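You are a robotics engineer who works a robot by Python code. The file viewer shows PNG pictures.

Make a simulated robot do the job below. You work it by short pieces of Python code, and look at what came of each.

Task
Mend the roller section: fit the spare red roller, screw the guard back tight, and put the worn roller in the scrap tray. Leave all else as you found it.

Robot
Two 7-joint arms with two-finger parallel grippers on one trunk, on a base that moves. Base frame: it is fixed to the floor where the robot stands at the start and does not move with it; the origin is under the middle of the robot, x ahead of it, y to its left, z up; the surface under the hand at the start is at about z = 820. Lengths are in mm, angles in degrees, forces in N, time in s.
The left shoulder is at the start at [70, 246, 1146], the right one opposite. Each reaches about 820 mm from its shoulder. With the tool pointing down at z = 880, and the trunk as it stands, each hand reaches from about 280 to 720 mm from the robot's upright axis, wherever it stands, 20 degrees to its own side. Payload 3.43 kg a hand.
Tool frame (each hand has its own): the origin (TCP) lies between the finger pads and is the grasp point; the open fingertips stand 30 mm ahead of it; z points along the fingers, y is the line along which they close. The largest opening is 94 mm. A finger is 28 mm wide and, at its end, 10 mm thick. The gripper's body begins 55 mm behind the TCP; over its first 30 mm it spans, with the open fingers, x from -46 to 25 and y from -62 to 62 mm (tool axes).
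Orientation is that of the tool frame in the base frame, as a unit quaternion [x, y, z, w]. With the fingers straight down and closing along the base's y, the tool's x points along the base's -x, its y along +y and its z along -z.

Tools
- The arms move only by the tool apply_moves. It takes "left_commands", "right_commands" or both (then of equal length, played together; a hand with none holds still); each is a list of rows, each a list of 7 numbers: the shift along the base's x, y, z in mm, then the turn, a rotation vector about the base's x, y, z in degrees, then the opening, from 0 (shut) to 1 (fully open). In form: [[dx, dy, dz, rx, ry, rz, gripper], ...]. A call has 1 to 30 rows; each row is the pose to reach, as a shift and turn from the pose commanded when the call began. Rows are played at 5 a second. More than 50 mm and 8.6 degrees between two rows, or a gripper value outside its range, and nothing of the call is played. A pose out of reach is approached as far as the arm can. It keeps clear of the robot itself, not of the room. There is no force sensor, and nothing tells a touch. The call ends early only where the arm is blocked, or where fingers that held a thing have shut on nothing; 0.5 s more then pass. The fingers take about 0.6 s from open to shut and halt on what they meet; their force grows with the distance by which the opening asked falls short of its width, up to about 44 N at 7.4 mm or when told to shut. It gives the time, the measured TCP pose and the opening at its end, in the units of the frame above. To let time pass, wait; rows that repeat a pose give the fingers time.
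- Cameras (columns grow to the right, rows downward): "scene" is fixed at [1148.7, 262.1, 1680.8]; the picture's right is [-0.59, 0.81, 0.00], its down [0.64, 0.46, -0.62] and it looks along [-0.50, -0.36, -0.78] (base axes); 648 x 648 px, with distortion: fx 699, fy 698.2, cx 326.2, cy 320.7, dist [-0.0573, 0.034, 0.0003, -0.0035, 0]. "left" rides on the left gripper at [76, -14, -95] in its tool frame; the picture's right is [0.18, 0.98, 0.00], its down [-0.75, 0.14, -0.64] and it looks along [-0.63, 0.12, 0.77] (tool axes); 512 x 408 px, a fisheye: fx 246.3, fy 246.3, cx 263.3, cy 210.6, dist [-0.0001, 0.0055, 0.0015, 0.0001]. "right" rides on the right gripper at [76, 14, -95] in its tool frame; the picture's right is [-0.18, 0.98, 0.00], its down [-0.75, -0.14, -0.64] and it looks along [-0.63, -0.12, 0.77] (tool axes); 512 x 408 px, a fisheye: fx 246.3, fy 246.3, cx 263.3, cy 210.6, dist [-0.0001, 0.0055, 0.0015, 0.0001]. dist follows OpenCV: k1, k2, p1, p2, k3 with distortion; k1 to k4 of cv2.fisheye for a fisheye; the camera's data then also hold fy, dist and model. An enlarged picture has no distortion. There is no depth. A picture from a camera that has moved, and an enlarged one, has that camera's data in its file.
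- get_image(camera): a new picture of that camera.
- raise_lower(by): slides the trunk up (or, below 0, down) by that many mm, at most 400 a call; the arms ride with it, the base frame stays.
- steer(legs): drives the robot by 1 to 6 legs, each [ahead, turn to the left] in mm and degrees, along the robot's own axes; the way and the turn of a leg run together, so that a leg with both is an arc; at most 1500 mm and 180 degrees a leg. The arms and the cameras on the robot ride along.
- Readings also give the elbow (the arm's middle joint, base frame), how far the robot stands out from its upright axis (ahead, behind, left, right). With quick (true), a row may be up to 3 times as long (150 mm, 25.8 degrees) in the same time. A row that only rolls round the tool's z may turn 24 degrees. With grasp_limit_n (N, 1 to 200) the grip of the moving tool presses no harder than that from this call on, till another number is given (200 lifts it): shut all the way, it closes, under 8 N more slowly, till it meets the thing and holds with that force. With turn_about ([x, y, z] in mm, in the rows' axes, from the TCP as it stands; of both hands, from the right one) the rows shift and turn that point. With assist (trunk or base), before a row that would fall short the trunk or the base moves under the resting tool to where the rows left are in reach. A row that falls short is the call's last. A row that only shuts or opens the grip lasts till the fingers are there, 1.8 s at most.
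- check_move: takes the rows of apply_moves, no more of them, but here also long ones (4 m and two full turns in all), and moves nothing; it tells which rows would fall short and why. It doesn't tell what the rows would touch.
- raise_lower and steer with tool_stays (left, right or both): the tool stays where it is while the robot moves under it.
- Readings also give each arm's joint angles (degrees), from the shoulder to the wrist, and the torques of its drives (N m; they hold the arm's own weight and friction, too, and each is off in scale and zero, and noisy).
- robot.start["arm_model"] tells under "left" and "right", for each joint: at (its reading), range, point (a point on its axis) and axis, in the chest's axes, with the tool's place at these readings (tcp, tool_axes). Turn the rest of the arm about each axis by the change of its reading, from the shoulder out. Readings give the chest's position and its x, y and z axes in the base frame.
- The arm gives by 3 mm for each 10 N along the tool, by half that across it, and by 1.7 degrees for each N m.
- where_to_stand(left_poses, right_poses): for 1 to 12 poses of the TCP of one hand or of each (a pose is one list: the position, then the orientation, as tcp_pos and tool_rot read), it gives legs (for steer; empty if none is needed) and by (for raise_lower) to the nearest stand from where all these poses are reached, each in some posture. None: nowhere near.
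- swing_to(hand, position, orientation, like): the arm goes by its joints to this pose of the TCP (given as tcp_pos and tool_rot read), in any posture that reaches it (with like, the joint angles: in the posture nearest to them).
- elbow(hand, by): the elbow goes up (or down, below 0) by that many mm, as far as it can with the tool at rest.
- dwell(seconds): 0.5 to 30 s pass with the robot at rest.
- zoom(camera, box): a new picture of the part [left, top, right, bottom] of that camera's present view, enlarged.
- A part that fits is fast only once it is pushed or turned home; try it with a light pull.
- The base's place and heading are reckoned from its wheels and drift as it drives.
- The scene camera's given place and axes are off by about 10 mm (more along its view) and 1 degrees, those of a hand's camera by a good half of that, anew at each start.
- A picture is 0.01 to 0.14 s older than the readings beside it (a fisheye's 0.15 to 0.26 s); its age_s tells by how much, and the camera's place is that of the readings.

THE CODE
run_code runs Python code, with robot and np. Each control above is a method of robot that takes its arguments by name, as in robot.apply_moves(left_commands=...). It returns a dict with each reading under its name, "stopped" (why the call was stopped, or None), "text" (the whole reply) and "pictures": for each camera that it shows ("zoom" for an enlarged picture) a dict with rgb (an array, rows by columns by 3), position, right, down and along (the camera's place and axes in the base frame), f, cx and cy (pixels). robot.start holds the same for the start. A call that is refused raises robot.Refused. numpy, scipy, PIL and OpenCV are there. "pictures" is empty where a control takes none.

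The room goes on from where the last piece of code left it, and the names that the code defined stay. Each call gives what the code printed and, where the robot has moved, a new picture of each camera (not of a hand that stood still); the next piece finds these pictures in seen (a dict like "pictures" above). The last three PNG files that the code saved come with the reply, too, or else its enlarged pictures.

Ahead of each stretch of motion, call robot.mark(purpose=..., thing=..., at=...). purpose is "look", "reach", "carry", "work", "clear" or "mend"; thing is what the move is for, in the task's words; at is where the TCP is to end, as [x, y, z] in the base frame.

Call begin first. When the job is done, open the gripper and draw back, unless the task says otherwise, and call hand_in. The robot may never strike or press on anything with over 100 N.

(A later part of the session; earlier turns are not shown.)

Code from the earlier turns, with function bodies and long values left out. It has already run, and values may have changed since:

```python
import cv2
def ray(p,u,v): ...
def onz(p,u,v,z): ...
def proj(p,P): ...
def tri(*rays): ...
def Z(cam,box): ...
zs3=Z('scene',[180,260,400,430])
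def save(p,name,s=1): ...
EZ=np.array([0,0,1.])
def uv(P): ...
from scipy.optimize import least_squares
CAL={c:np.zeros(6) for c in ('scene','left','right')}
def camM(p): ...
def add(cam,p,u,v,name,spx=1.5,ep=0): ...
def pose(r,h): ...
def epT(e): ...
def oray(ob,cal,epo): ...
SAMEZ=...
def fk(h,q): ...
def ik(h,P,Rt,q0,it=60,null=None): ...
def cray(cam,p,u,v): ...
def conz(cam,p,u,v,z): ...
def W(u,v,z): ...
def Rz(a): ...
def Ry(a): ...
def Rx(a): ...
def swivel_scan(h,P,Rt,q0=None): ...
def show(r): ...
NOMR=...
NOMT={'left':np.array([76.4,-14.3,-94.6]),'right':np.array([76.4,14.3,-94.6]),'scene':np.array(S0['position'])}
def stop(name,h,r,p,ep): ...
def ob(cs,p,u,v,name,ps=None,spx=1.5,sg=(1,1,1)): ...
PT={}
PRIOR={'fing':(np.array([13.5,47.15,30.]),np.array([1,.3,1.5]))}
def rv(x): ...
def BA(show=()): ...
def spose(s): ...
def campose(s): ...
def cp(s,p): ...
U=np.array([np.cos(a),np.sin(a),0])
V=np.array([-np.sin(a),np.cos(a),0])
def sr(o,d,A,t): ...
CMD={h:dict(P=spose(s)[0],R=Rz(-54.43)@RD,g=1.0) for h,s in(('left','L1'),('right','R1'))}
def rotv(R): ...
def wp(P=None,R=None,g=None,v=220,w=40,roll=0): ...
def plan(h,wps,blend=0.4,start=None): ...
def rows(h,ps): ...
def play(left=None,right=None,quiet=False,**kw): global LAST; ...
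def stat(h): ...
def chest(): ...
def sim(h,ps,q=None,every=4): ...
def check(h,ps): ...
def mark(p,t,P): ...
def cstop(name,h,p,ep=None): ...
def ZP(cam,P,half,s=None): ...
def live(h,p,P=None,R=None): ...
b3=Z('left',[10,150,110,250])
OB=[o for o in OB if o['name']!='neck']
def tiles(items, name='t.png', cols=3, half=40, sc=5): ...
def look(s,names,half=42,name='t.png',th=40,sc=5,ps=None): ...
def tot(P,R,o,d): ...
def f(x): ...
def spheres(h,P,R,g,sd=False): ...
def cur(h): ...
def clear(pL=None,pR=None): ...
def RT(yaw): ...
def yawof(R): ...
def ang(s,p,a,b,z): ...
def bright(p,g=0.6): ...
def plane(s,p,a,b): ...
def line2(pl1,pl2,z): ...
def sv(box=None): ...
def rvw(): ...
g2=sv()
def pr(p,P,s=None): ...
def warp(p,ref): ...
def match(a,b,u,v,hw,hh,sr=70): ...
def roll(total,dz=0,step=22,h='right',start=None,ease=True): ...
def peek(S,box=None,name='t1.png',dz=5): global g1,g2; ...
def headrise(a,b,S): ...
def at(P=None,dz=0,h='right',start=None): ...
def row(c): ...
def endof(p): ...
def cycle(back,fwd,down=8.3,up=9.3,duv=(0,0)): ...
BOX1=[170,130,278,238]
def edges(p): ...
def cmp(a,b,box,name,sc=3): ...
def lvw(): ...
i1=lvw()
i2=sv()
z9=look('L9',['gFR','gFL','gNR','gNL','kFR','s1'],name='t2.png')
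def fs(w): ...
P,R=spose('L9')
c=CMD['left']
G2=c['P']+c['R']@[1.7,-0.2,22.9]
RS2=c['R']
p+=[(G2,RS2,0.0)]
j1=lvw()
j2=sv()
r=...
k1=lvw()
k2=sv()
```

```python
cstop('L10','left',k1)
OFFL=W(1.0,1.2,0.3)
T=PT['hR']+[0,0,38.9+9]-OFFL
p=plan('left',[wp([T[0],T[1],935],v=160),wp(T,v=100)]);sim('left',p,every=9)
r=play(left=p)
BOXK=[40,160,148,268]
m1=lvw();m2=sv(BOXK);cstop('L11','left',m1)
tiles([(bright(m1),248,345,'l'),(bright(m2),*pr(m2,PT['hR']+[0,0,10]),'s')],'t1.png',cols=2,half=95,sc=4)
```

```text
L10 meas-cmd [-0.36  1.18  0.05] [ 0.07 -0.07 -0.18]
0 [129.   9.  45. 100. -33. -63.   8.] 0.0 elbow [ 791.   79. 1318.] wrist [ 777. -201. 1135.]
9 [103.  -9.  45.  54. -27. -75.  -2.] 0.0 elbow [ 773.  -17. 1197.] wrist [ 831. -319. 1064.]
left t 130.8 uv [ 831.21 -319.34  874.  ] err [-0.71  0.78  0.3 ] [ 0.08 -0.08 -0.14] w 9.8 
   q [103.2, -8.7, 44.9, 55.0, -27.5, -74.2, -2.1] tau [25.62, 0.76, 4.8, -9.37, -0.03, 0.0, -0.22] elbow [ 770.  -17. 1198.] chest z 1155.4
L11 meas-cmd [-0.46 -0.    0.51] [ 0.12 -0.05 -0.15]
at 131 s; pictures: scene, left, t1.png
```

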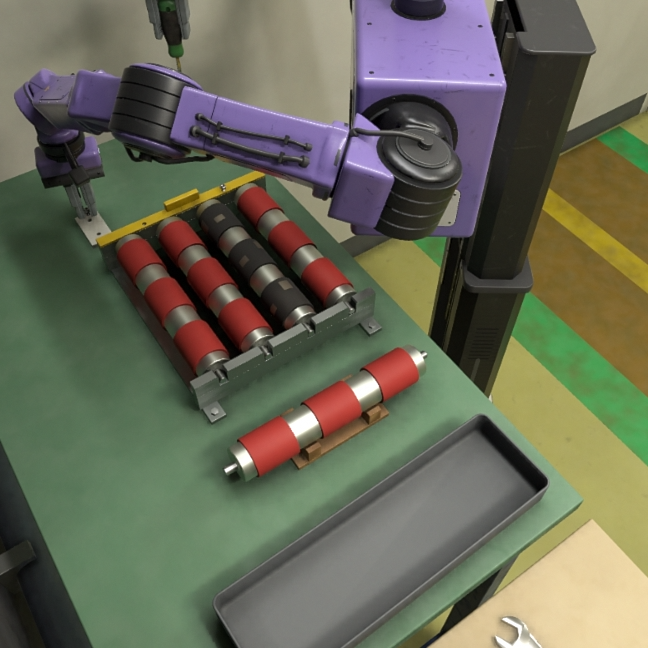

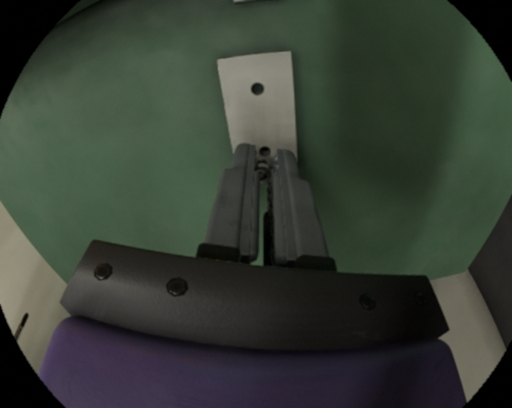

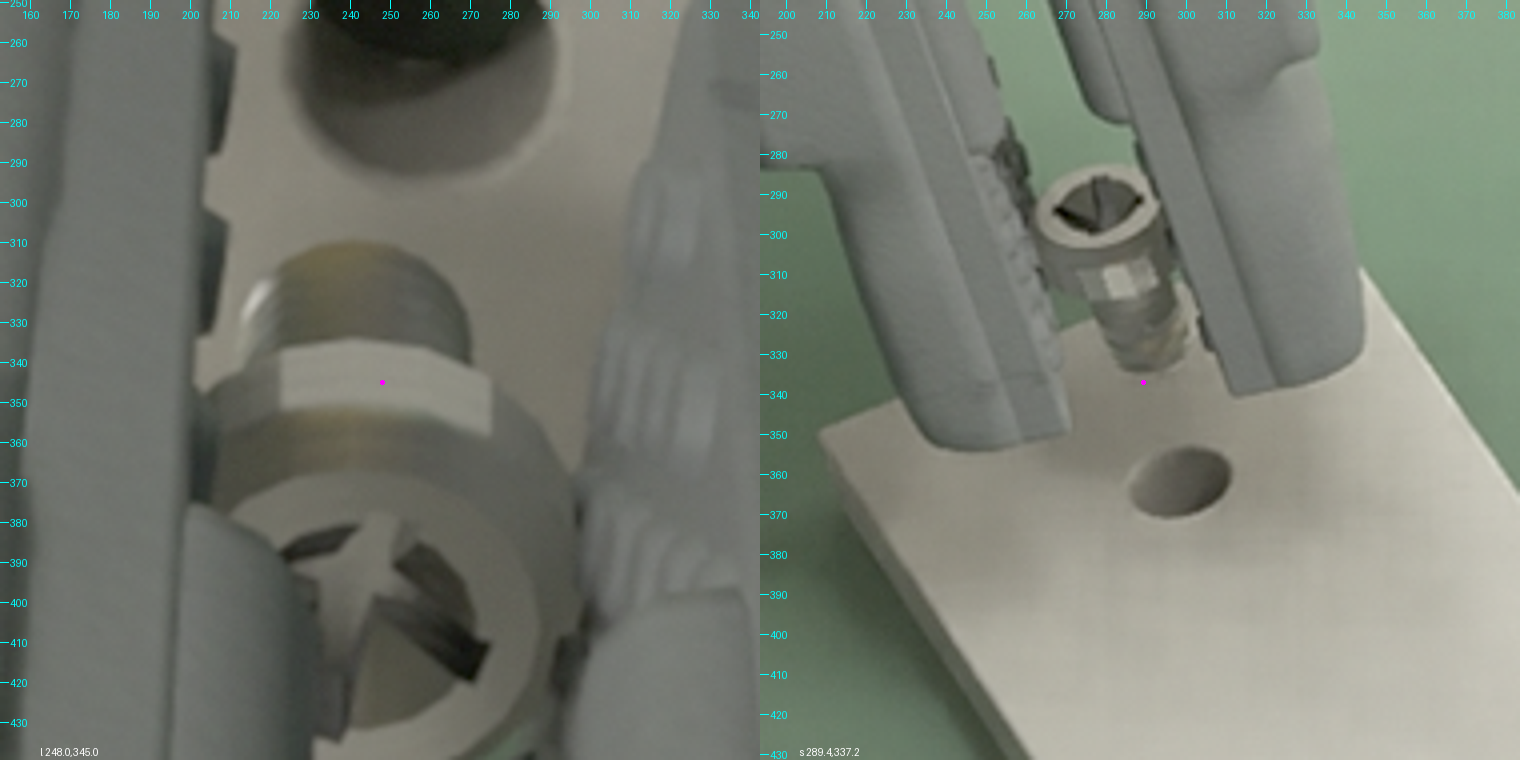

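```python
def blob(p,u,v,rad=45,thr=0.6):
    u,v=int(u),int(v);g=p['rgb'][v-rad:v+rad,u-rad:u+rad].astype(float).mean(2);g=cv2.GaussianBlur(g,(0,0),.8)
    bg=np.percentile(g,85);m=(g<bg*thr).astype(np.uint8);n,l=cv2.connectedComponents(m);m=(l==l[rad,rad]).astype(np.uint8)
    c=max(cv2.findContours(m,cv2.RETR_EXTERNAL,cv2.CHAIN_APPROX_NONE)[0],key=len);(x,y),ax,a=cv2.fitEllipse(c)
    return np.array([x+u-rad,y+v-rad]),np.array(ax)
m3=ZP('left',PT['hL'],42)
b=blob(m1,258,262,42,.8);print(b);b3_=blob(m3,*pr(m3,PT['hL'],'L11'),70,.8);print(b3_);b2_=blob(m2,298,362,16,.93);print(b2_)
ob('L11',m1,*b[0],'hR',spx=1);ob('L11',m3,*b3_[0],'hL',spx=1);ob(None,m2,298.4,362,'hR',spx=.7)
ob('L11',m1,243.8,403,'sh2','L11',1.5);ob(None,m2,278,293,'sh2','L11',.7);ob(None,k2,305.7,248,'sh2','L10',.7)
ob('L11',m1,241.5,335.5,'st2','L11',1.5);ob(None,m2,289.3,324,'st2','L11',1);ob(None,k2,315.3,282,'st2','L10',1)
BA(['sh2','st2','hR','hL','fing','s2'])
P,R=spose('L11');print('hole in tool',R.T@(PT['hR']-P),uv(P-CMD['left']['P']))
q=cp('L11',m1);print('hole dia',np.linalg.norm(onz(q,224,263,826.4)-onz(q,292,263,826.4)),'shank',np.linalg.norm(onz(q,212,337,838)-onz(q,270.5,337,838)))
```

```text
(array([259.53, 268.9 ]), array([66.25, 81.38]))
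(array([267.88, 284.49]), array([67.57, 75.06]))
(array([297.72, 357.66]), array([27.73, 35.93]))
  res None fing L9 0.73 0.29
  res None fing L9 0.75 0.29
cost 54.8 {'scene': array([-0.29, -0.32, -0.74, 13.78, 16.  ,  6.04]), 'left': array([-0.22, -0.45,  0.5 ,  1.35,  2.85,  7.98]), 'right': array([ 0.15, -0.55, -0.63,  4.71,  3.76, -1.44])} {0: array([6.23, 1.59, 0.95]), 1: array([0., 0., 0.])}
sh2 [ 0.05  0.1  22.39]  sd [0.85 0.22 1.33]
st2 [ 0.99 -0.2  33.6 ]  sd [0.78 0.23 1.33]
hR [ 685.19 -569.82  826.75] [ 832.46 -318.13  826.75] sd [0.34 0.39 0.92]
hL [ 698.24 -531.69  826.75] [ 832.5  -277.82  826.75] sd [0.33 0.35 0.92]
fing [13.46 47.81 31.08]  sd [0.17 0.19 0.75]
s2 [ 670.4  -434.45  888.88] [ 774.76 -194.78  888.88] sd [0.31 0.3  0.81]
hole in tool [ 1.72  1.4  47.64] [-0.6  -0.15  0.38]
hole dia 7.450543097377049 shank 6.102366589381183
at 131 s; pictures: 209_zoom.png
```

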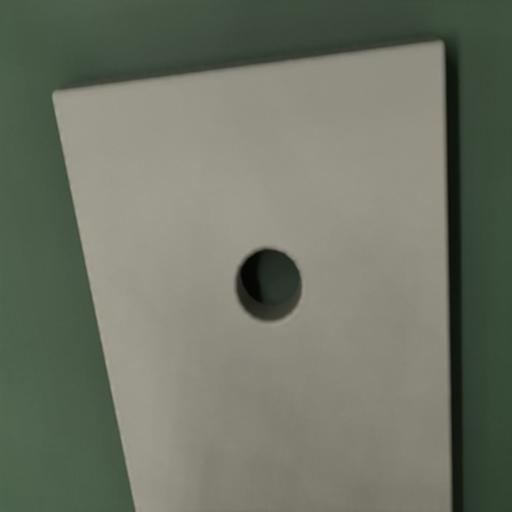

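```python
OB=[o for o in OB if not(o['cs']=='L11' and o['name']=='hR')];ob('L11',m1,258,262.5,'hR',spx=1)
PRIOR['sh2']=(np.array([0,0,23.5]),np.array([5,5,.6]))
BA(['sh2','st2','hR'])
P,R=spose('L11');print('hole in tool',R.T@(PT['hR']-P))
def circ(p,q,C,r,n=EZ,col=(255,0,255)):
    a=np.cross(n,[.6,.8,0.01]);a/=np.linalg.norm(a);b=np.cross(n,a);p=dict(p);p['rgb']=p['rgb'].copy()
    for t in np.linspace(0,2*np.pi,28,endpoint=False):
        u,v=np.round(proj(q,C+r*(a*np.cos(t)+b*np.sin(t)))).astype(int)
        if 0<=v<p['rgb'].shape[0] and 0<=u<p['rgb'].shape[1]: p['rgb'][v,u]=col
    return p
it=[]
for p,s in((m1,'L11'),(m2,None)):
    q=cp(s,p);x=circ(bright(p),q,PT['hR'],3.7);x=circ(x,q,P+R@PT['sh2'],4.45,col=(0,255,255));x=circ(x,q,P+R@PT['st2'],3,col=(255,0,0));it.append((x,*proj(q,P+R@PT['st2']),''))
tiles(it,'t1.png',half=110,sc=3)
```

```text
res None fing L9 0.71 0.29
  res None fing L9 0.75 0.29
cost 54.4 {'scene': array([-0.31, -0.3 , -0.74, 13.69, 15.82,  5.45]), 'left': array([-0.22, -0.42,  0.51,  1.28,  2.94,  7.8 ]), 'right': array([ 0.16, -0.56, -0.63,  4.74,  3.83, -1.51])} {0: array([6.21, 1.8 , 0.95]), 1: array([0., 0., 0.])}
sh2 [-0.72  0.18 23.53]  sd [0.58 0.21 0.55]
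st2 [ 0.32 -0.12 34.68]  sd [0.68 0.22 0.93]
hR [ 685.26 -569.58  826.63] [ 832.45 -317.87  826.63] sd [0.34 0.38 0.74]
hole in tool [ 2.09  1.22 47.99]
at 131 s; pictures: t1.png
```

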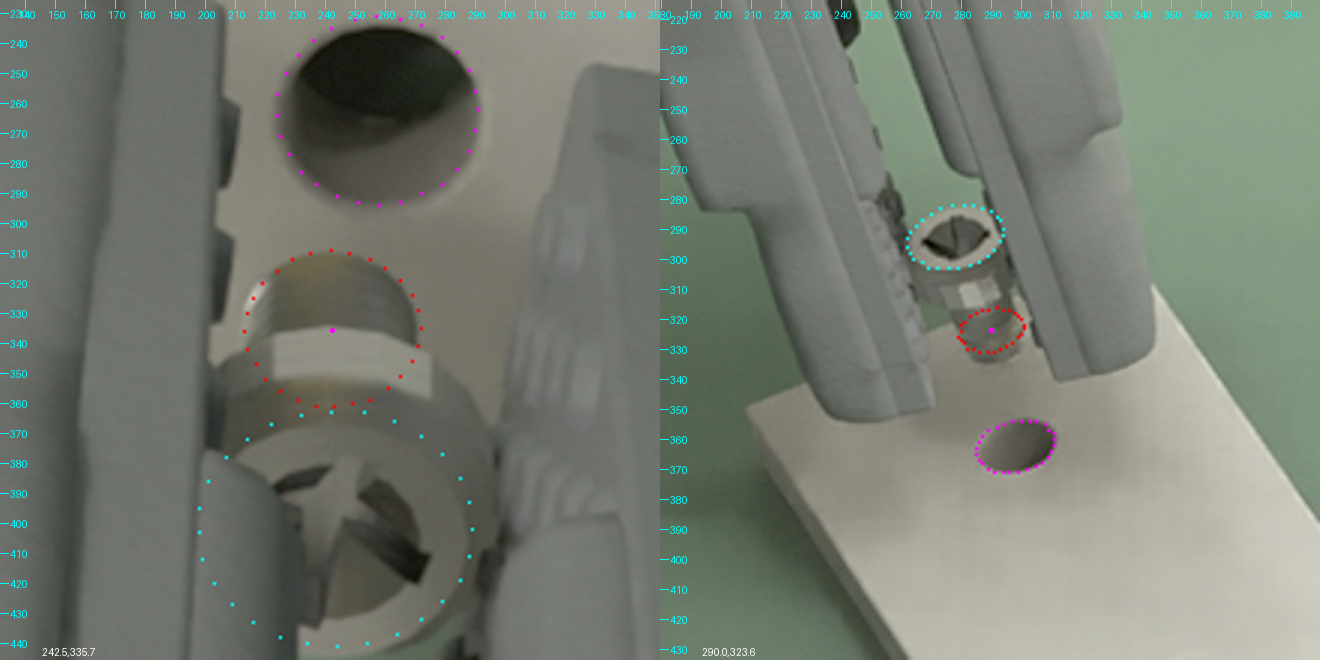

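```python
c=CMD['left'];A=c['P']+c['R']@[2.0,1.35,6];KR=c['P']+c['R']@[2.1,1.35,15.3]
r=play(left=plan('left',[wp(A,v=20),wp(KR,v=15)]))
m1b=lvw();m2b=sv(BOXK)
print('screw in hand',match(m1,m1b,245,395,35,35,15),'block',match(m2,m2b,*pr(m2,PT['hL']),25,25,10))
tiles([(bright(m1b),248,345,'l'),(bright(m2b),*pr(m2,PT['hR']+[0,0,5]),'s')],'t1.png',cols=2,half=80,sc=4)
```

```text
left t 132.6 uv [ 833.08 -317.69  858.7 ] err [-1.51 -0.6  -0.7 ] [ 0.08 -0.08 -0.14] w 9.8 
   q [101.5, -9.0, 44.0, 54.2, -28.3, -72.7, -2.9] tau [27.43, 2.01, 5.05, -8.66, 0.05, -0.02, -0.2] elbow [ 775.  -16. 1192.] chest z 1155.3
screw in hand (array([-0.02, -0.01]), 0.99) block (array([0.04, 0.02]), 1.0)
at 133 s; pictures: scene, left, t1.png
```

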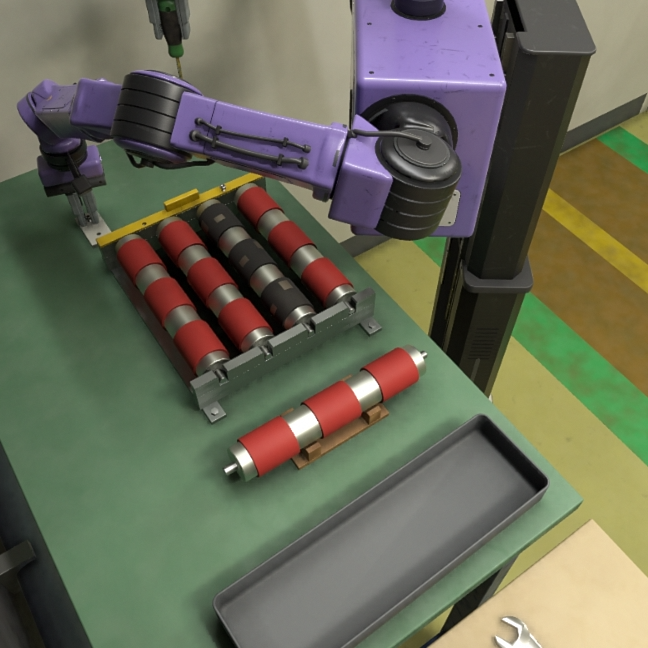

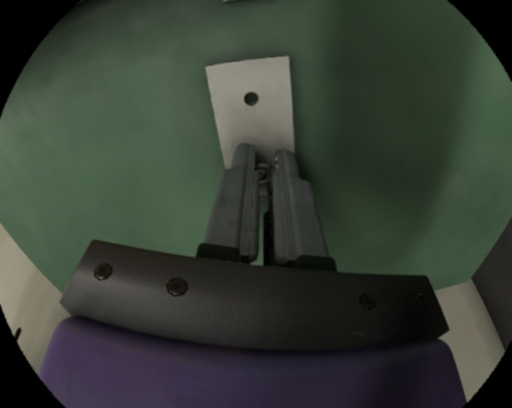

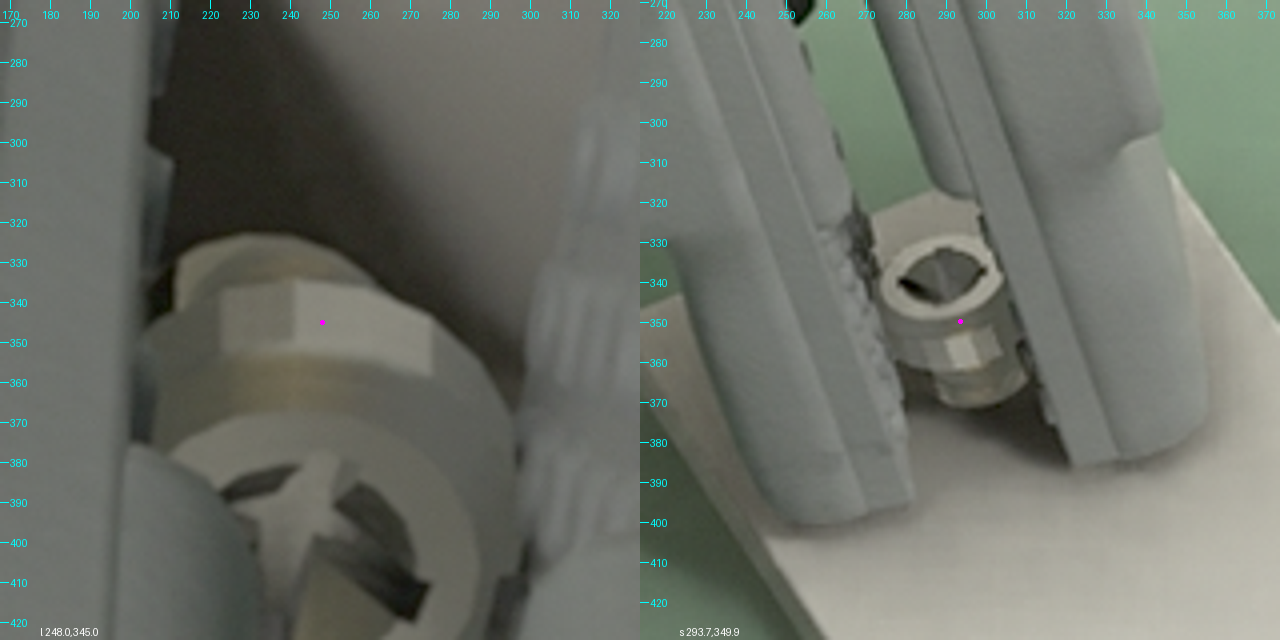

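```python
c=CMD['left'];T=PT['fs1']*[1,1,0]+[0,0,934]-OFFL*[1,1,0]
p=[(c['P'],c['R'],0.27)]+plan('left',[wp(c['P']+[0,0,25],v=100),wp(c['P']+W(-20,15,95),v=200),wp(T+[0,0,25],v=220),wp(T,v=90)],start=dict(c,g=.27))
clear(p);sim('left',p,every=20);check('left',p)
mark("clear","far guard screw",c['P']+[0,0,25]);r=play(left=p[:1],quiet=True)
mark("reach","near guard screw",T-[0,0,17]);r=play(left=p[1:])
n1=lvw();n2=sv(BOX1);n3=sv(BOXK);cstop('L12','left',n1)
tiles([(bright(n1),*pr(n1,PT['fs1'],'L12'),'l'),(bright(n2),*pr(n2,PT['fs1']),'s'),(bright(n3),*pr(n3,PT['hR']+[0,0,4.3]),'s')],'t1.png',cols=3,half=70,sc=3)
```

```text
hand gap [146, 143, 134, 117, 94, 69, 50, 39, 41, 55, 67, 73, 75]
0 [101.  -9.  44.  54. -28. -73.  -3.] 0.0 elbow [ 773.  -19. 1189.] wrist [ 833. -318. 1049.]
12 [136.  -5.  52. 113. -33. -51.  25.] 0.0 elbow [ 724.   36. 1350.] wrist [ 631. -194. 1124.]
every row is in reach
left t 136.0 uv [ 630.58 -194.32  934.  ] err [ 0.24 -0.05 -1.1 ] [ 0.08 -0.08  0.01] w 25.9 
   q [136.3, -5.3, 52.0, 112.7, -32.9, -51.5, 24.9] tau [16.13, 7.04, 4.55, -8.7, 0.03, 0.0, -0.32] elbow [ 727.   35. 1350.] chest z 1155.6
L12 meas-cmd [ 0.11  0.51 -0.92] [ 0.09 -0.08 -0.03]
at 136 s; pictures: scene, left, t1.png
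```

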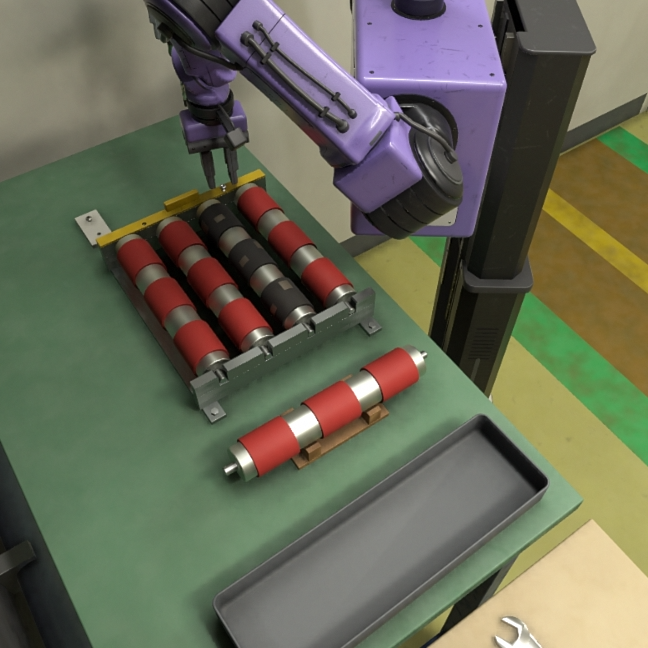

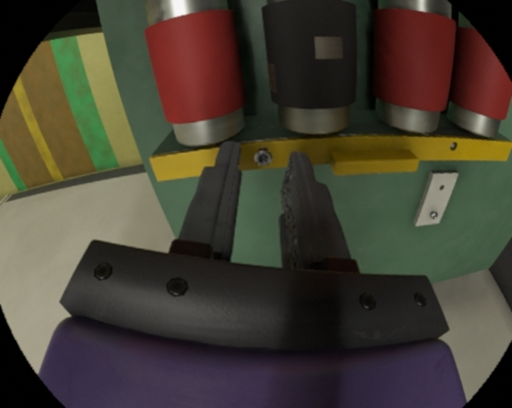

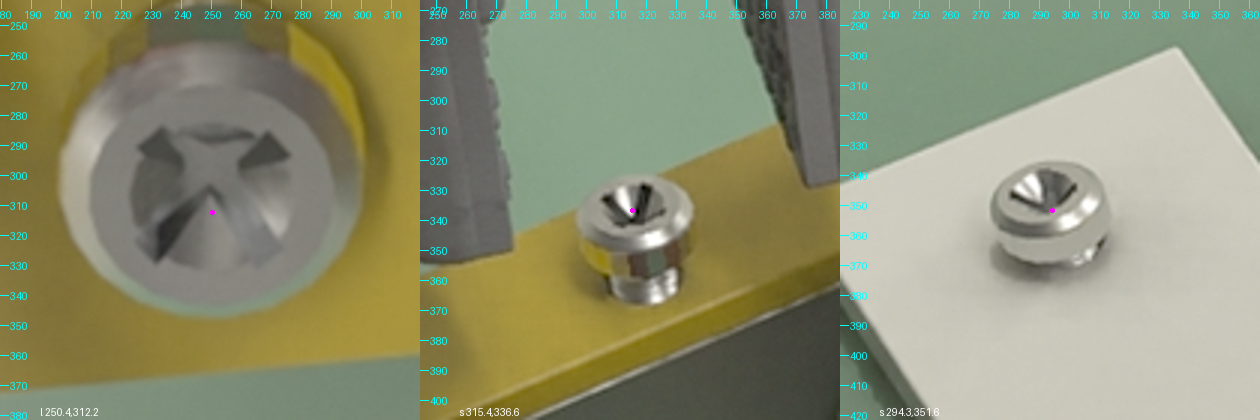

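```python
ob('L12',n1,249.8,307,'fs1',spx=1)
ob(None,n2,275.5,349.5,'fing','L12',1.5,(1,fs(26.5),1));ob(None,n2,373,328.5,'fing','L12',1.5,(1,-fs(26.5),1))
BA(['fs1','s1'])
P,R=spose('L12');d=R.T@(PT['fs1']-P);print(d,uv(P-CMD['left']['P']))
c=CMD['left'];G1=c['P']+c['R']@[d[0],d[1],d[2]-24.2];print(uv(G1))
assert abs(d[0])<3 and abs(d[1])<3 and 915.5<G1[2]<920
p=plan('left',[wp(G1,v=50)]);p+=[(G1,RS2,0.0)]
r=play(left=p,grasp_limit_n=20)
j1=lvw();j2=sv(BOX1)
if 8<r['left_gripper_width']<12:
    mark("carry","near guard screw",[*PT['hL'][:2],859])
    r=play(left=plan('left',[wp(G1+[0,0,8],v=20),wp(G1+[0,0,22],v=50)]))
k1=lvw();k2=sv(BOX1);cstop('L13','left',k1)
tiles([(bright(k1),255,330,'up'),(bright(k2),312,310,'up')],'t1.png',cols=2,half=110,sc=3)
```

```text
res None fing L9 0.76 0.29
  res None fing L9 0.82 0.29
cost 55.7 {'scene': array([-0.35, -0.28, -0.71, 13.34, 15.4 ,  4.78]), 'left': array([-0.21, -0.43,  0.53,  1.3 ,  3.02,  7.79]), 'right': array([ 0.19, -0.57, -0.62,  4.77,  3.98, -1.58])} {0: array([6.28, 2.01, 0.94]), 1: array([0., 0., 0.])}
fs1 [ 535.27 -386.68  893.9 ] [ 631.44 -193.18  893.9 ] sd [0.44 0.43 0.75]
s1 [ 534.47 -387.49  888.72] [ 630.94 -194.21  888.72] sd [0.45 0.39 0.68]
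[ 0.97  0.55 39.73] [ 0.    0.29 -0.38]
[ 631.38 -193.53  918.47]
left t 138.5 uv [ 631.38 -193.53  918.47] err [ 0.66 -0.1  -0.37] [ 0.16  0.17 -0.24] w 9.8 
   q [134.8, -6.6, 50.5, 112.5, -34.5, -49.0, 24.6] tau [18.29, 6.8, 3.88, -8.0, -0.11, -0.59, -0.17] elbow [ 723.   26. 1343.] chest z 1155.5
left t 140.1 uv [ 631.38 -193.53  940.47] err [0.47 0.78 0.23] [ 0.08  0.08 -0.24] w 9.8 
   q [137.1, -4.3, 52.2, 113.0, -31.7, -52.3, 24.1] tau [16.87, 5.65, 5.19, -8.98, 0.17, -0.15, -0.15] elbow [ 725.   41. 1352.] chest z 1155.6
L13 meas-cmd [0.8  0.95 0.45] [ 0.13  0.12 -0.19]
at 140 s; pictures: scene, left, t1.png
```

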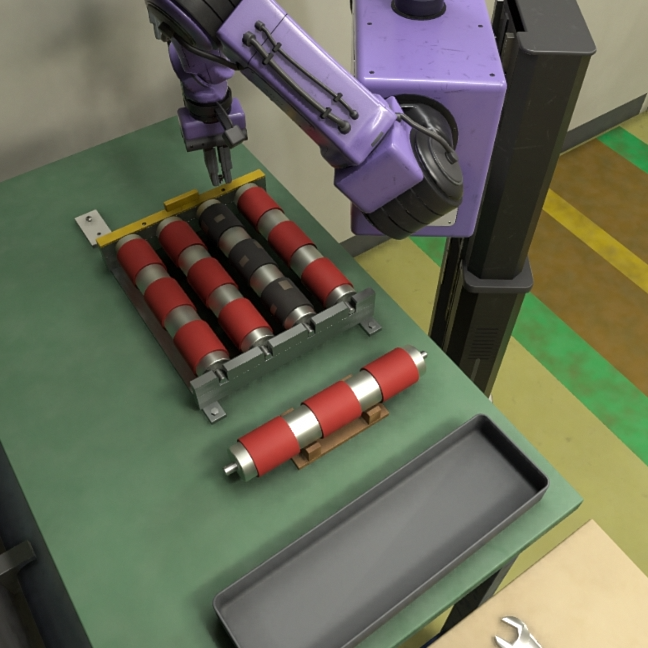

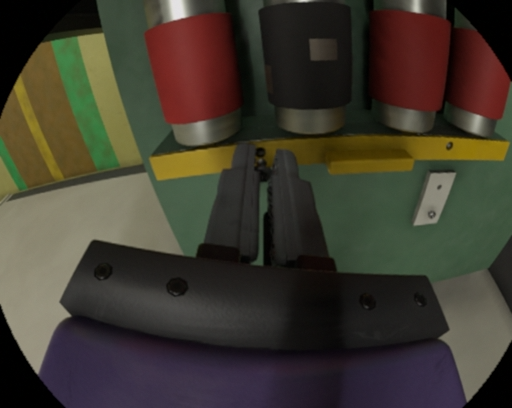

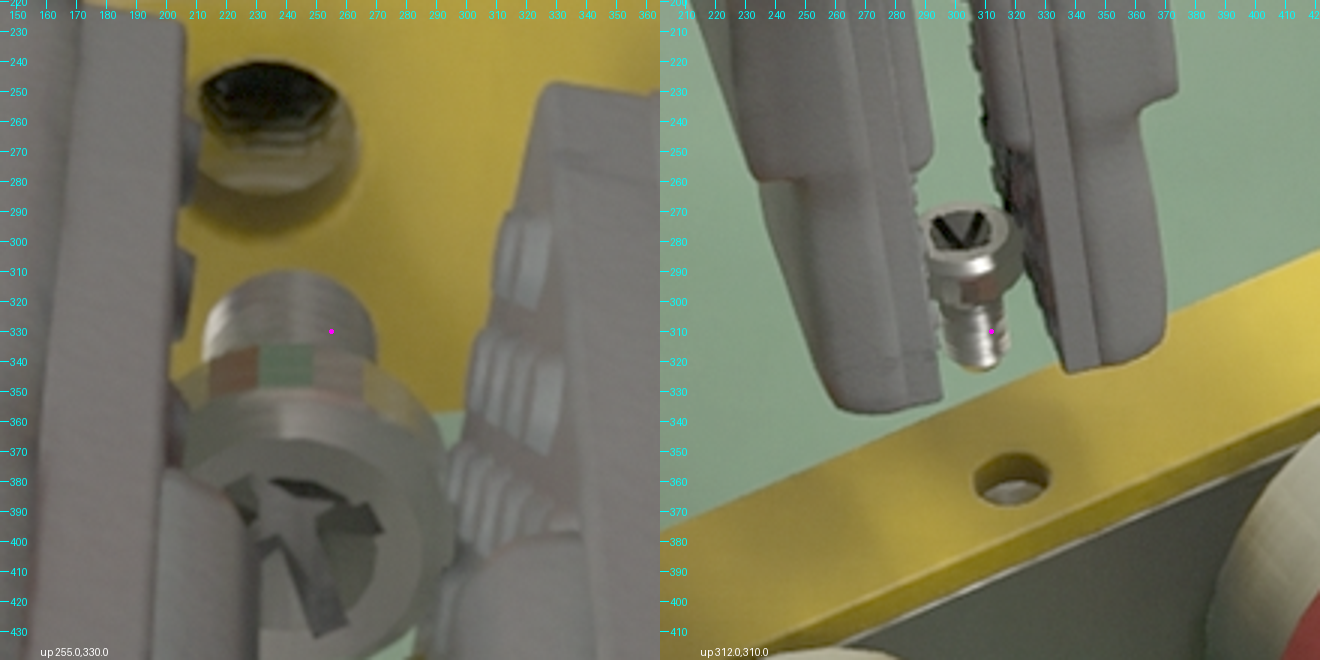

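```python
GH1=k2 # guard hole reference
KL=KR+PT['hL']-PT['hR'];T=KL+[0,0,13]
c=CMD['left']
p=plan('left',[wp(c['P']+W(10,-15,15),v=120),wp([T[0],T[1],940],v=200),wp(T,v=100)])
r=play(left=p)
m1=lvw();m2=sv(BOXK);cstop('L14','left',m1)
tiles([(bright(m1),248,320,'l'),(bright(m2),*pr(m2,PT['hL']+[0,0,10]),'s')],'t1.png',cols=2,half=95,sc=4)
```

```text
left t 142.9 uv [ 833.18 -277.76  871.69] err [-0.7   0.77  1.21] [ 0.16  0.17 -0.24] w 9.8 
   q [109.1, -2.0, 42.8, 69.9, -30.6, -67.1, -1.4] tau [25.67, 0.78, 5.33, -8.88, 0.0, 0.04, -0.17] elbow [ 790.   12. 1229.] chest z 1155.0
L14 meas-cmd [-0.73  0.48  0.65] [ 0.18  0.11 -0.22]
at 143 s; pictures: scene, left, t1.png
```

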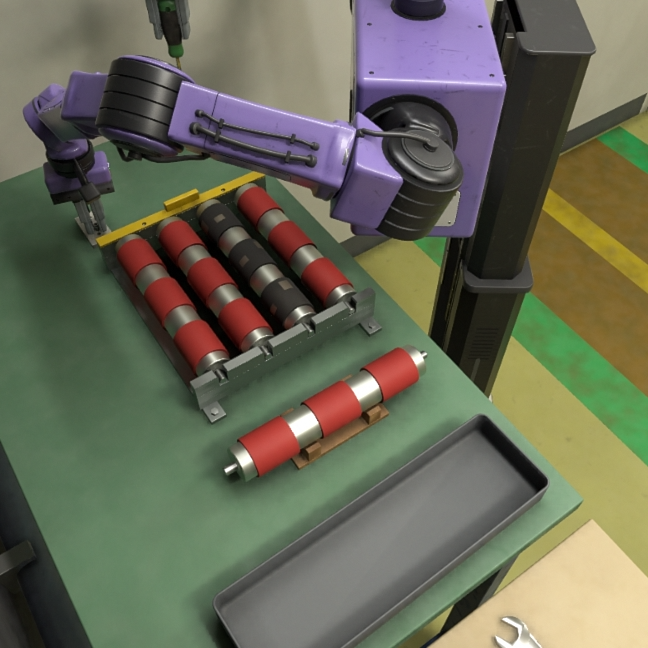

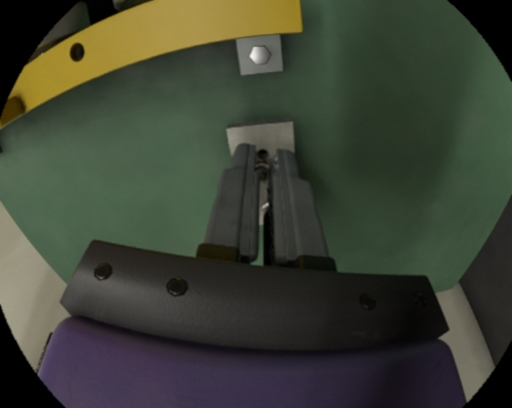

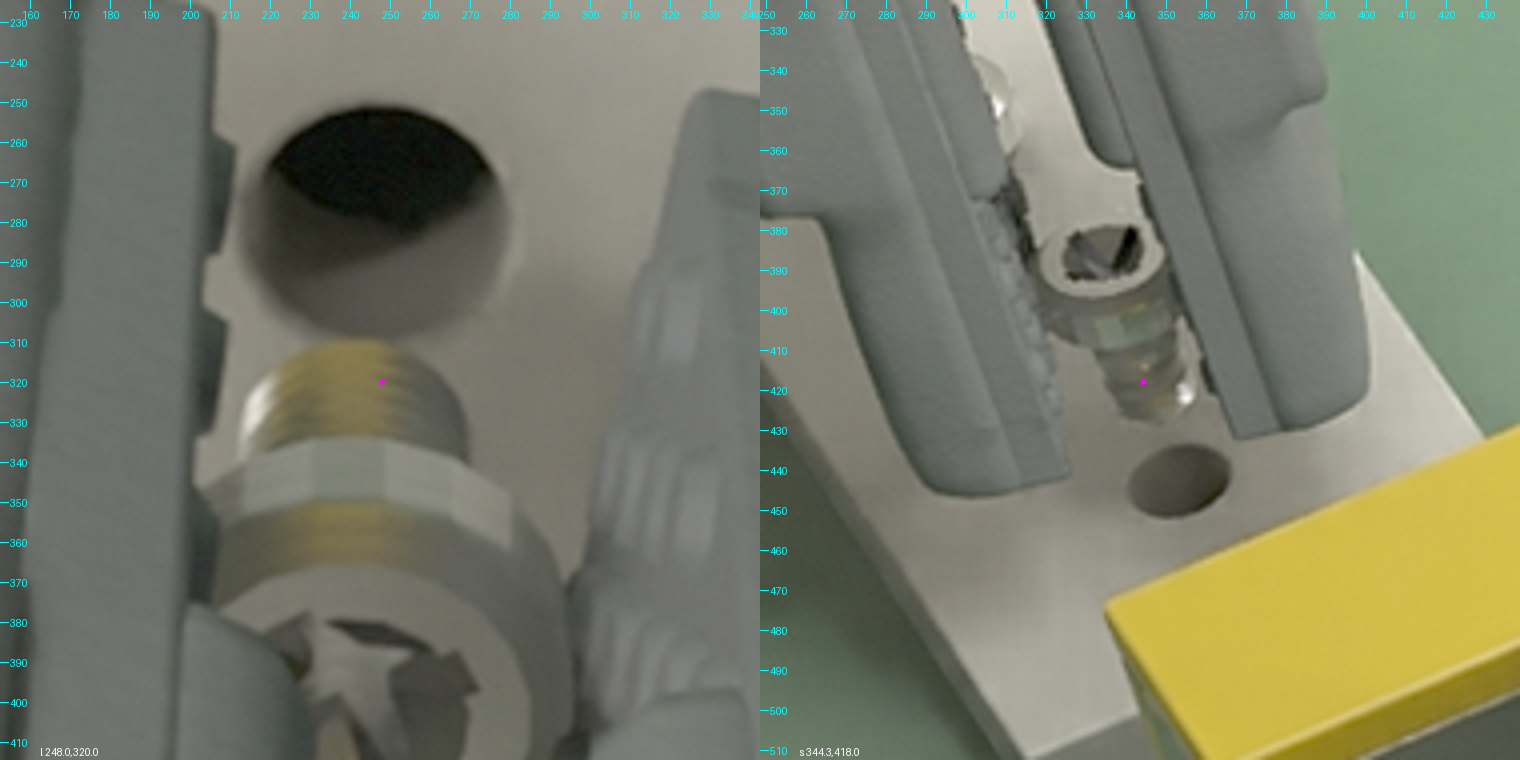

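```python
def tcam(h,p):
    q=dict(p);q['position']=NOMT[h]+NOMR[h]@CAL[h][3:];q['right'],q['down'],q['along']=(NOMR[h]@rv(CAL[h][:3])).T;return q
def hole_off(stopn,l,s,hole_l,tip_l,head_l,hole_s,head_s,zhole,zhead=23.5):
    P,R=spose(stopn);q=tcam('left',l);qs=cp(None,s);Hw=onz(qs,*hole_s,zhole)
    head=onz(q,*head_l,zhead);tip=onz(q,*tip_l,zhead+12);z0=P[2]-zhole
    f=lambda z:np.r_[(proj(qs,Hw+R@(head-onz(q,*hole_l,z[0])))-head_s)/.8,(z[0]-z0)/.7]
    o=least_squares(f,[z0]);H=onz(q,*hole_l,o.x[0]);print('z0',round(z0,2),'hole',H,'tip',tip,'head',head,'res',o.fun);return H,tip
H,tip=hole_off('L14',m1,m2,(246.3,280.3),(241,335.5),(242.5,401.5),(353.2,442.6),(333.7,385.7),826.6)
c=CMD['left'];d=H-tip;assert abs(d[0])<2 and abs(d[1])<2
KL=c['P']+c['R']@[d[0],d[1]-.1,H[2]-32.7]
r=play(left=plan('left',[wp(c['P']+c['R']@[d[0],d[1],4],v=20),wp(KL,v=15)]))
m1b=lvw();m2b=sv(BOXK)
print('screw in hand',match(m1,m1b,245,395,35,35,15))
tiles([(bright(m1b),248,345,'l'),(bright(m2b),*pr(m2,PT['hL']+[0,0,5]),'s')],'t1.png',cols=2,half=80,sc=4)
gz=Z('scene',[130,150,238,258]);save(gz,'t2.png',1.5)
```

```text
z0 45.74 hole [ 1.66  0.05 44.22] tip [-0.21 -0.18 35.5 ] head [-0.67  0.09 23.5 ] res [-0.67 -1.51 -2.16]
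left t 144.3 uv [ 833.82 -275.99  860.17] err [-1.15 -0.31 -0.77] [ 0.16  0.   -0.24] w 9.8 
   q [107.9, -2.3, 42.1, 69.4, -31.4, -65.7, -2.0] tau [25.32, 0.44, 6.21, -9.16, 0.12, -0.08, -0.23] elbow [ 793.   11. 1224.] chest z 1155.0
screw in hand (array([ 0.08, -0.09]), 0.98)
at 144 s; pictures: scene, left, t1.png, t2.png
```

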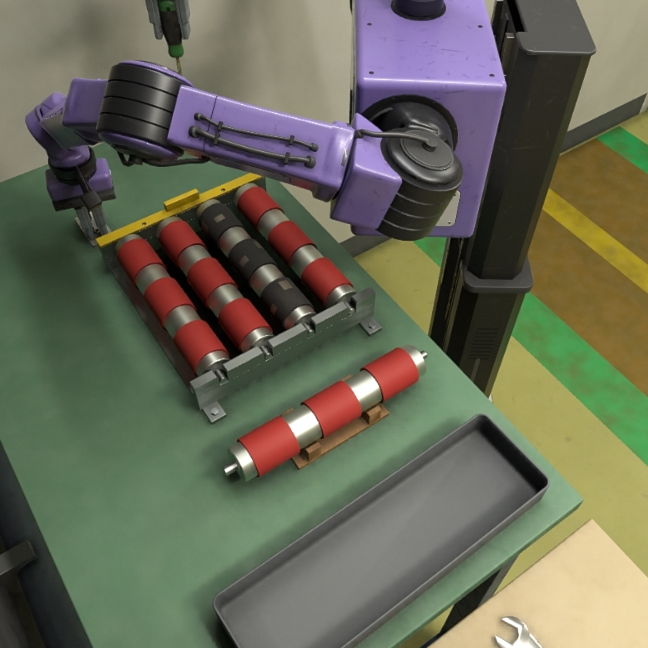

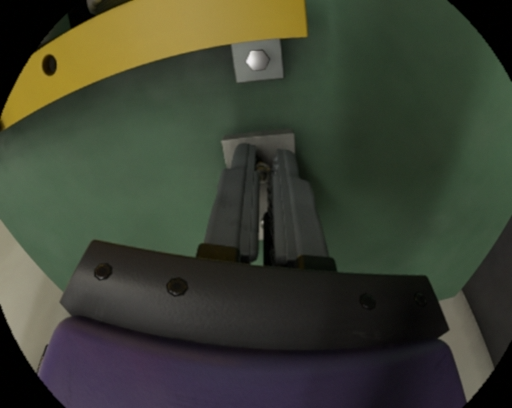

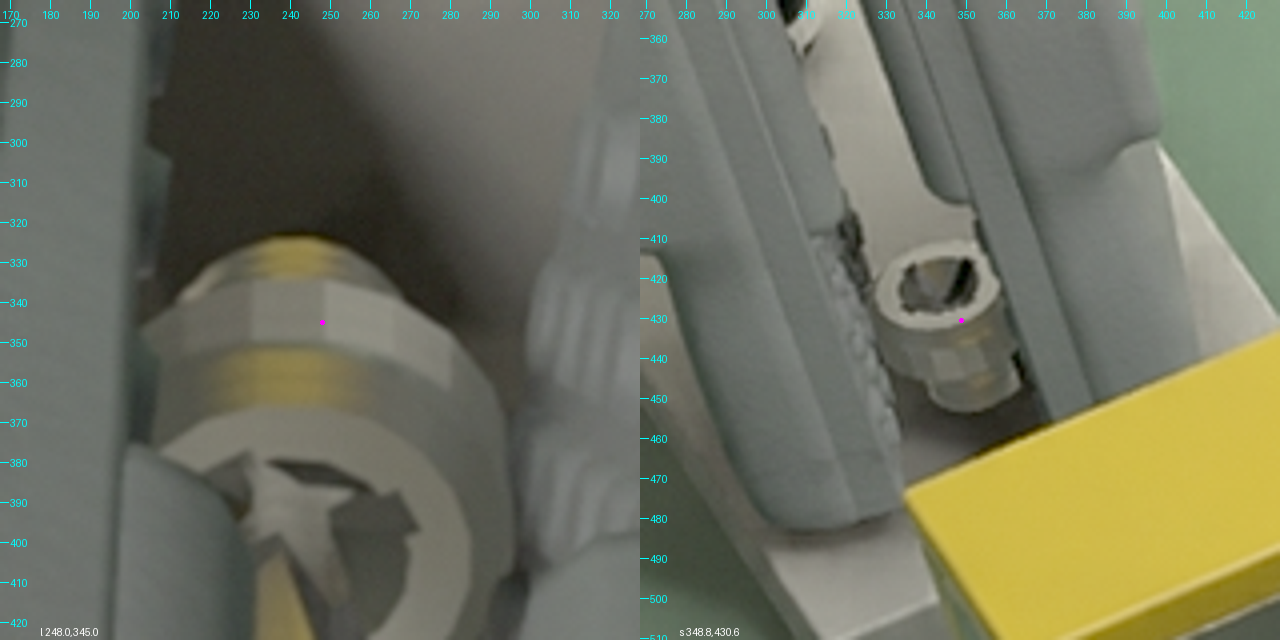

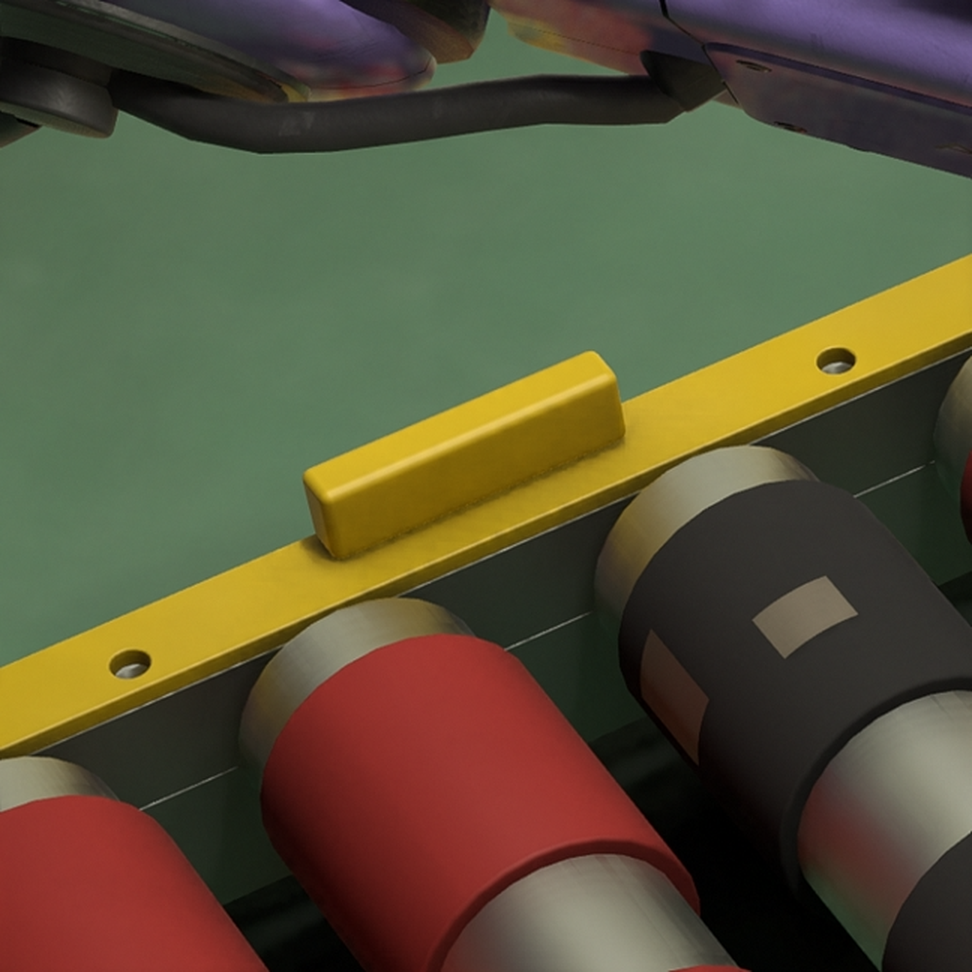

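```python
GZ0=gz;q=cp(None,gz);zg=PT['gFR'][2];print(zg,[uv(PT[n]) for n in('gNR','gNL','gFR','gFL')])
def onv(q,u,v,vv):
    o,d=ray(q,u,v);return o+d*(vv-o@V)/(d@V)
def onu(q,u,v,uu):
    o,d=ray(q,u,v);return o+d*(uu-o@U)/(d@U)
B=[onz(q,a/1.5,b/1.5,zg) for a,b in[(337,560),(626,440),(130,664.5),(836,361)]];print([uv(b) for b in B])
T=onv(q,470/1.5,437/1.5,B[0]@V);print(uv(T),[uv(onz(q,a/1.5,b/1.5,T[2])) for a,b in[(303,469),(594,348)]])
q=cp('L2',b3);print('guard end',[uv(onu(q,*a,PT['gFR']@U)) for a in[(153,255),(164,248),(192,309),(198,290),(271,254),(266,247),(167,249),(196,287),(249,203),(331,157),(345,192)]])
q=cp(None,zs3)
print('left rail',[uv(onz(q,*a,881.1)) for a in[(30,430),(44,453),(95,397),(124,382),(228,327),(259,310),(357,260),(385,243),(479,195),(505,179),(559,152),(576,170)]])
print('axle ends',[uv(onv(q,*a,PT['rNo']@V)) for a in[(128,427),(260,357),(385,288),(505,222)]],uv(PT['rNo']),uv(PT['rNi']))
```

```text
884.164635774027 [array([ 552.66, -205.95,  884.11]), array([ 552.82, -186.96,  884.04]), array([ 852.58, -206.73,  884.16]), array([ 852.61, -187.87,  884.14])]
[array([ 732.12, -198.4 ,  884.16]), array([ 673.6 , -197.21,  884.16]), array([ 774.86, -194.9 ,  884.16]), array([ 630.88, -194.33,  884.16])]
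[ 702.57 -198.4   898.75] [array([ 731.37, -207.79,  898.75]), array([ 672.64, -207.09,  898.75])]
guard end [array([ 852.58, -187.69,  884.15]), array([ 852.58, -187.48,  881.33]), array([ 852.58, -206.47,  884.77]), array([ 852.58, -202.63,  880.95]), array([ 852.58, -205.68,  859.78]), array([ 852.58, -202.77,  859.97]), array([ 852.58, -188.1 ,  880.94]), array([ 852.58, -201.54,  880.9 ]), array([ 852.58, -187.99,  857.68]), array([ 852.58, -187.83,  827.61]), array([ 852.58, -201.34,  828.21])]
left rail [array([853.68, 111.27, 881.1 ]), array([854.27, 125.83, 881.1 ]), array([820.59, 112.1 , 881.1 ]), array([805.49, 112.34, 881.1 ]), array([749.57, 112.61, 881.1 ]), array([732.27, 112.39, 881.1 ]), array([677.35, 113.6 , 881.1 ]), array([660.33, 112.55, 881.1 ]), array([604.93, 113.72, 881.1 ]), array([588.2 , 112.61, 881.1 ]), array([555.25, 113.6 , 881.1 ]), array([555.36, 127.96, 881.1 ])]
axle ends [array([813.19, 126.79, 868.1 ]), array([741.63, 126.79, 866.75]), array([670.09, 126.79, 867.58]), array([597.94, 126.79, 868.22])] [554.77 126.79 880.7 ] [554.76 113.29 880.74]
at 144 s; pictures: none, as the robot has not moved
```

```python
c=CMD['left'];HG=W(702.6,-202,0);T=HG+[0,0,938]-W(.3,.4,0)
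p=[(c['P'],c['R'],0.27)]+plan('left',[wp(c['P']+[0,0,20],v=100),wp(c['P']+W(-10,5,92),RT(-125),v=200,w=42),wp(T+[0,0,14],RT(-180),v=200,w=42),wp(T,v=80)],start=dict(c,g=.27))
clear(p);sim('left',p,every=20)
mark("clear","near guard screw",c['P']+[0,0,20]);r=play(left=p[:1],quiet=True)
mark("reach","guard",HG+[0,0,921]);r=play(left=p[1:])
n1=Z('left',[180,60,350,230]);n2=Z('scene',[130,150,238,258]);cstop('L15','left',n1)
```

```text
hand gap [154, 151, 140, 126, 112, 100, 89, 81, 74, 70, 68, 70, 73, 74]
0 [108.  -2.  42.  69. -32. -65.  -2.] 0.0 elbow [ 793.    9. 1222.] wrist [ 834. -276. 1050.]
13 [119.  11.  59. 107. -47. -71. -43.] 0.0 elbow [ 812.   74. 1283.] wrist [ 702. -202. 1128.]
left t 147.9 uv [ 702.3 -202.4  938. ] err [-0.72  0.68  0.4 ] [ 0.02 -0.11 -0.05] w 25.5 
   q [118.5, 11.9, 59.4, 107.3, -47.5, -71.8, -42.8] tau [19.85, 2.37, 8.35, -6.32, 0.04, -0.04, -0.15] elbow [ 815.   75. 1279.] chest z 1155.1
L15 meas-cmd [0.08 0.55 0.04] [ 0.05 -0.08 -0.06]
at 148 s; pictures: scene, left, 239_zoom.png, 240_zoom.png
```

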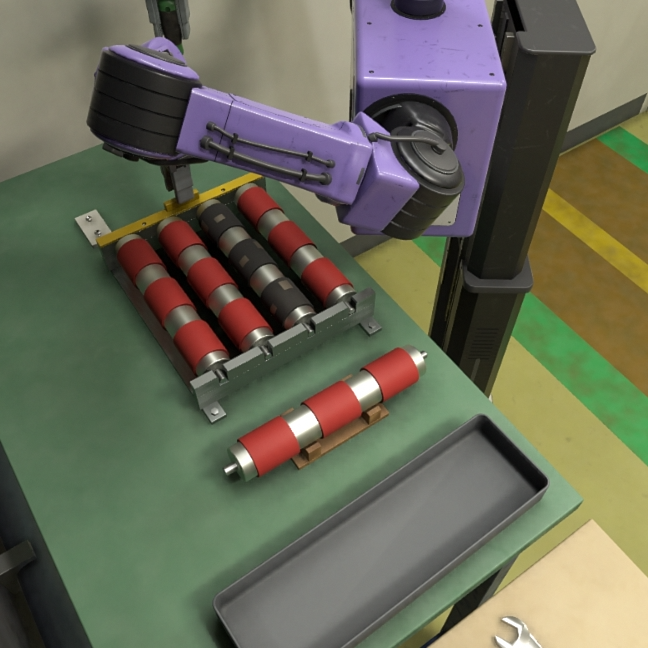

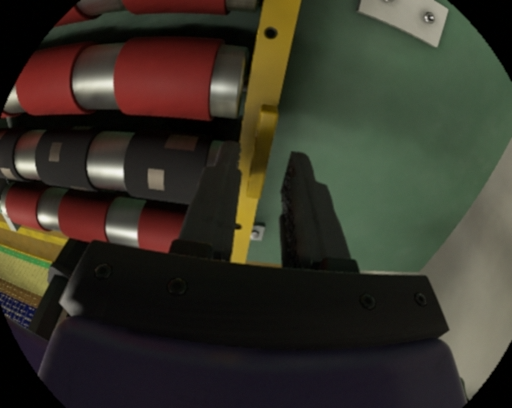

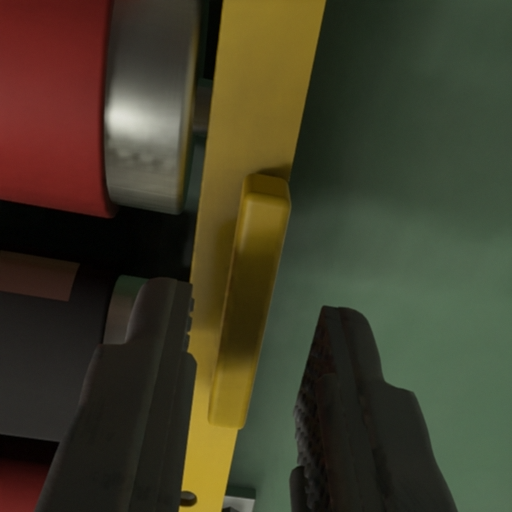

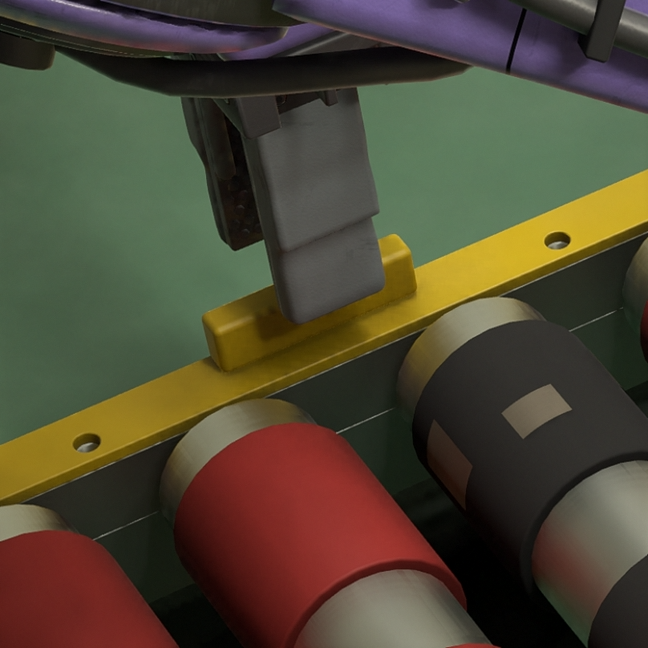

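```python
P,R=spose('L15');q=tcam('left',n1)
print([onz(q,*a,P[2]-899.5) for a in[(240,200),(291,205),(209,419),(244,426)]],[onz(q,*a,P[2]-884.1) for a in[(222,0),(326,0),(221,510),(246,175),(289,180)]])
n4=Z('left',[228,0,313,85]);b=blob(n4,*pr(n4,PT['s2']-[0,0,4.6],'L15'),70,.6);print(b,onz(tcam('left',n4),*b[0],P[2]-884.1),uv(onz(cp('L15',n4),*b[0],884.1)))
print(match(GZ0,n2,87,443,20,16,10),match(GZ0,n2,557,241,20,16,10))
```

```text
[array([29.08, -6.61, 38.54]), array([29.9 ,  3.77, 38.54]), array([-26.66,  -5.61,  38.54]), array([-27.34,   3.73,  38.54])] [array([ 59.67, -15.26,  53.94]), array([63.05,  4.05, 53.94]), array([-74.47,   3.87,  53.94]), array([29.77, -5.57, 53.94]), array([30.39,  4.02, 53.94])]
(array([250.55, 243.12]), array([50.61, 74.72])) [72.94 -8.36 53.94] [ 775.42 -193.53  884.1 ]
(array([0.09, 0.02]), 0.98) (array([ 0., -0.]), 1.0)
at 148 s; pictures: 242_zoom.png
```

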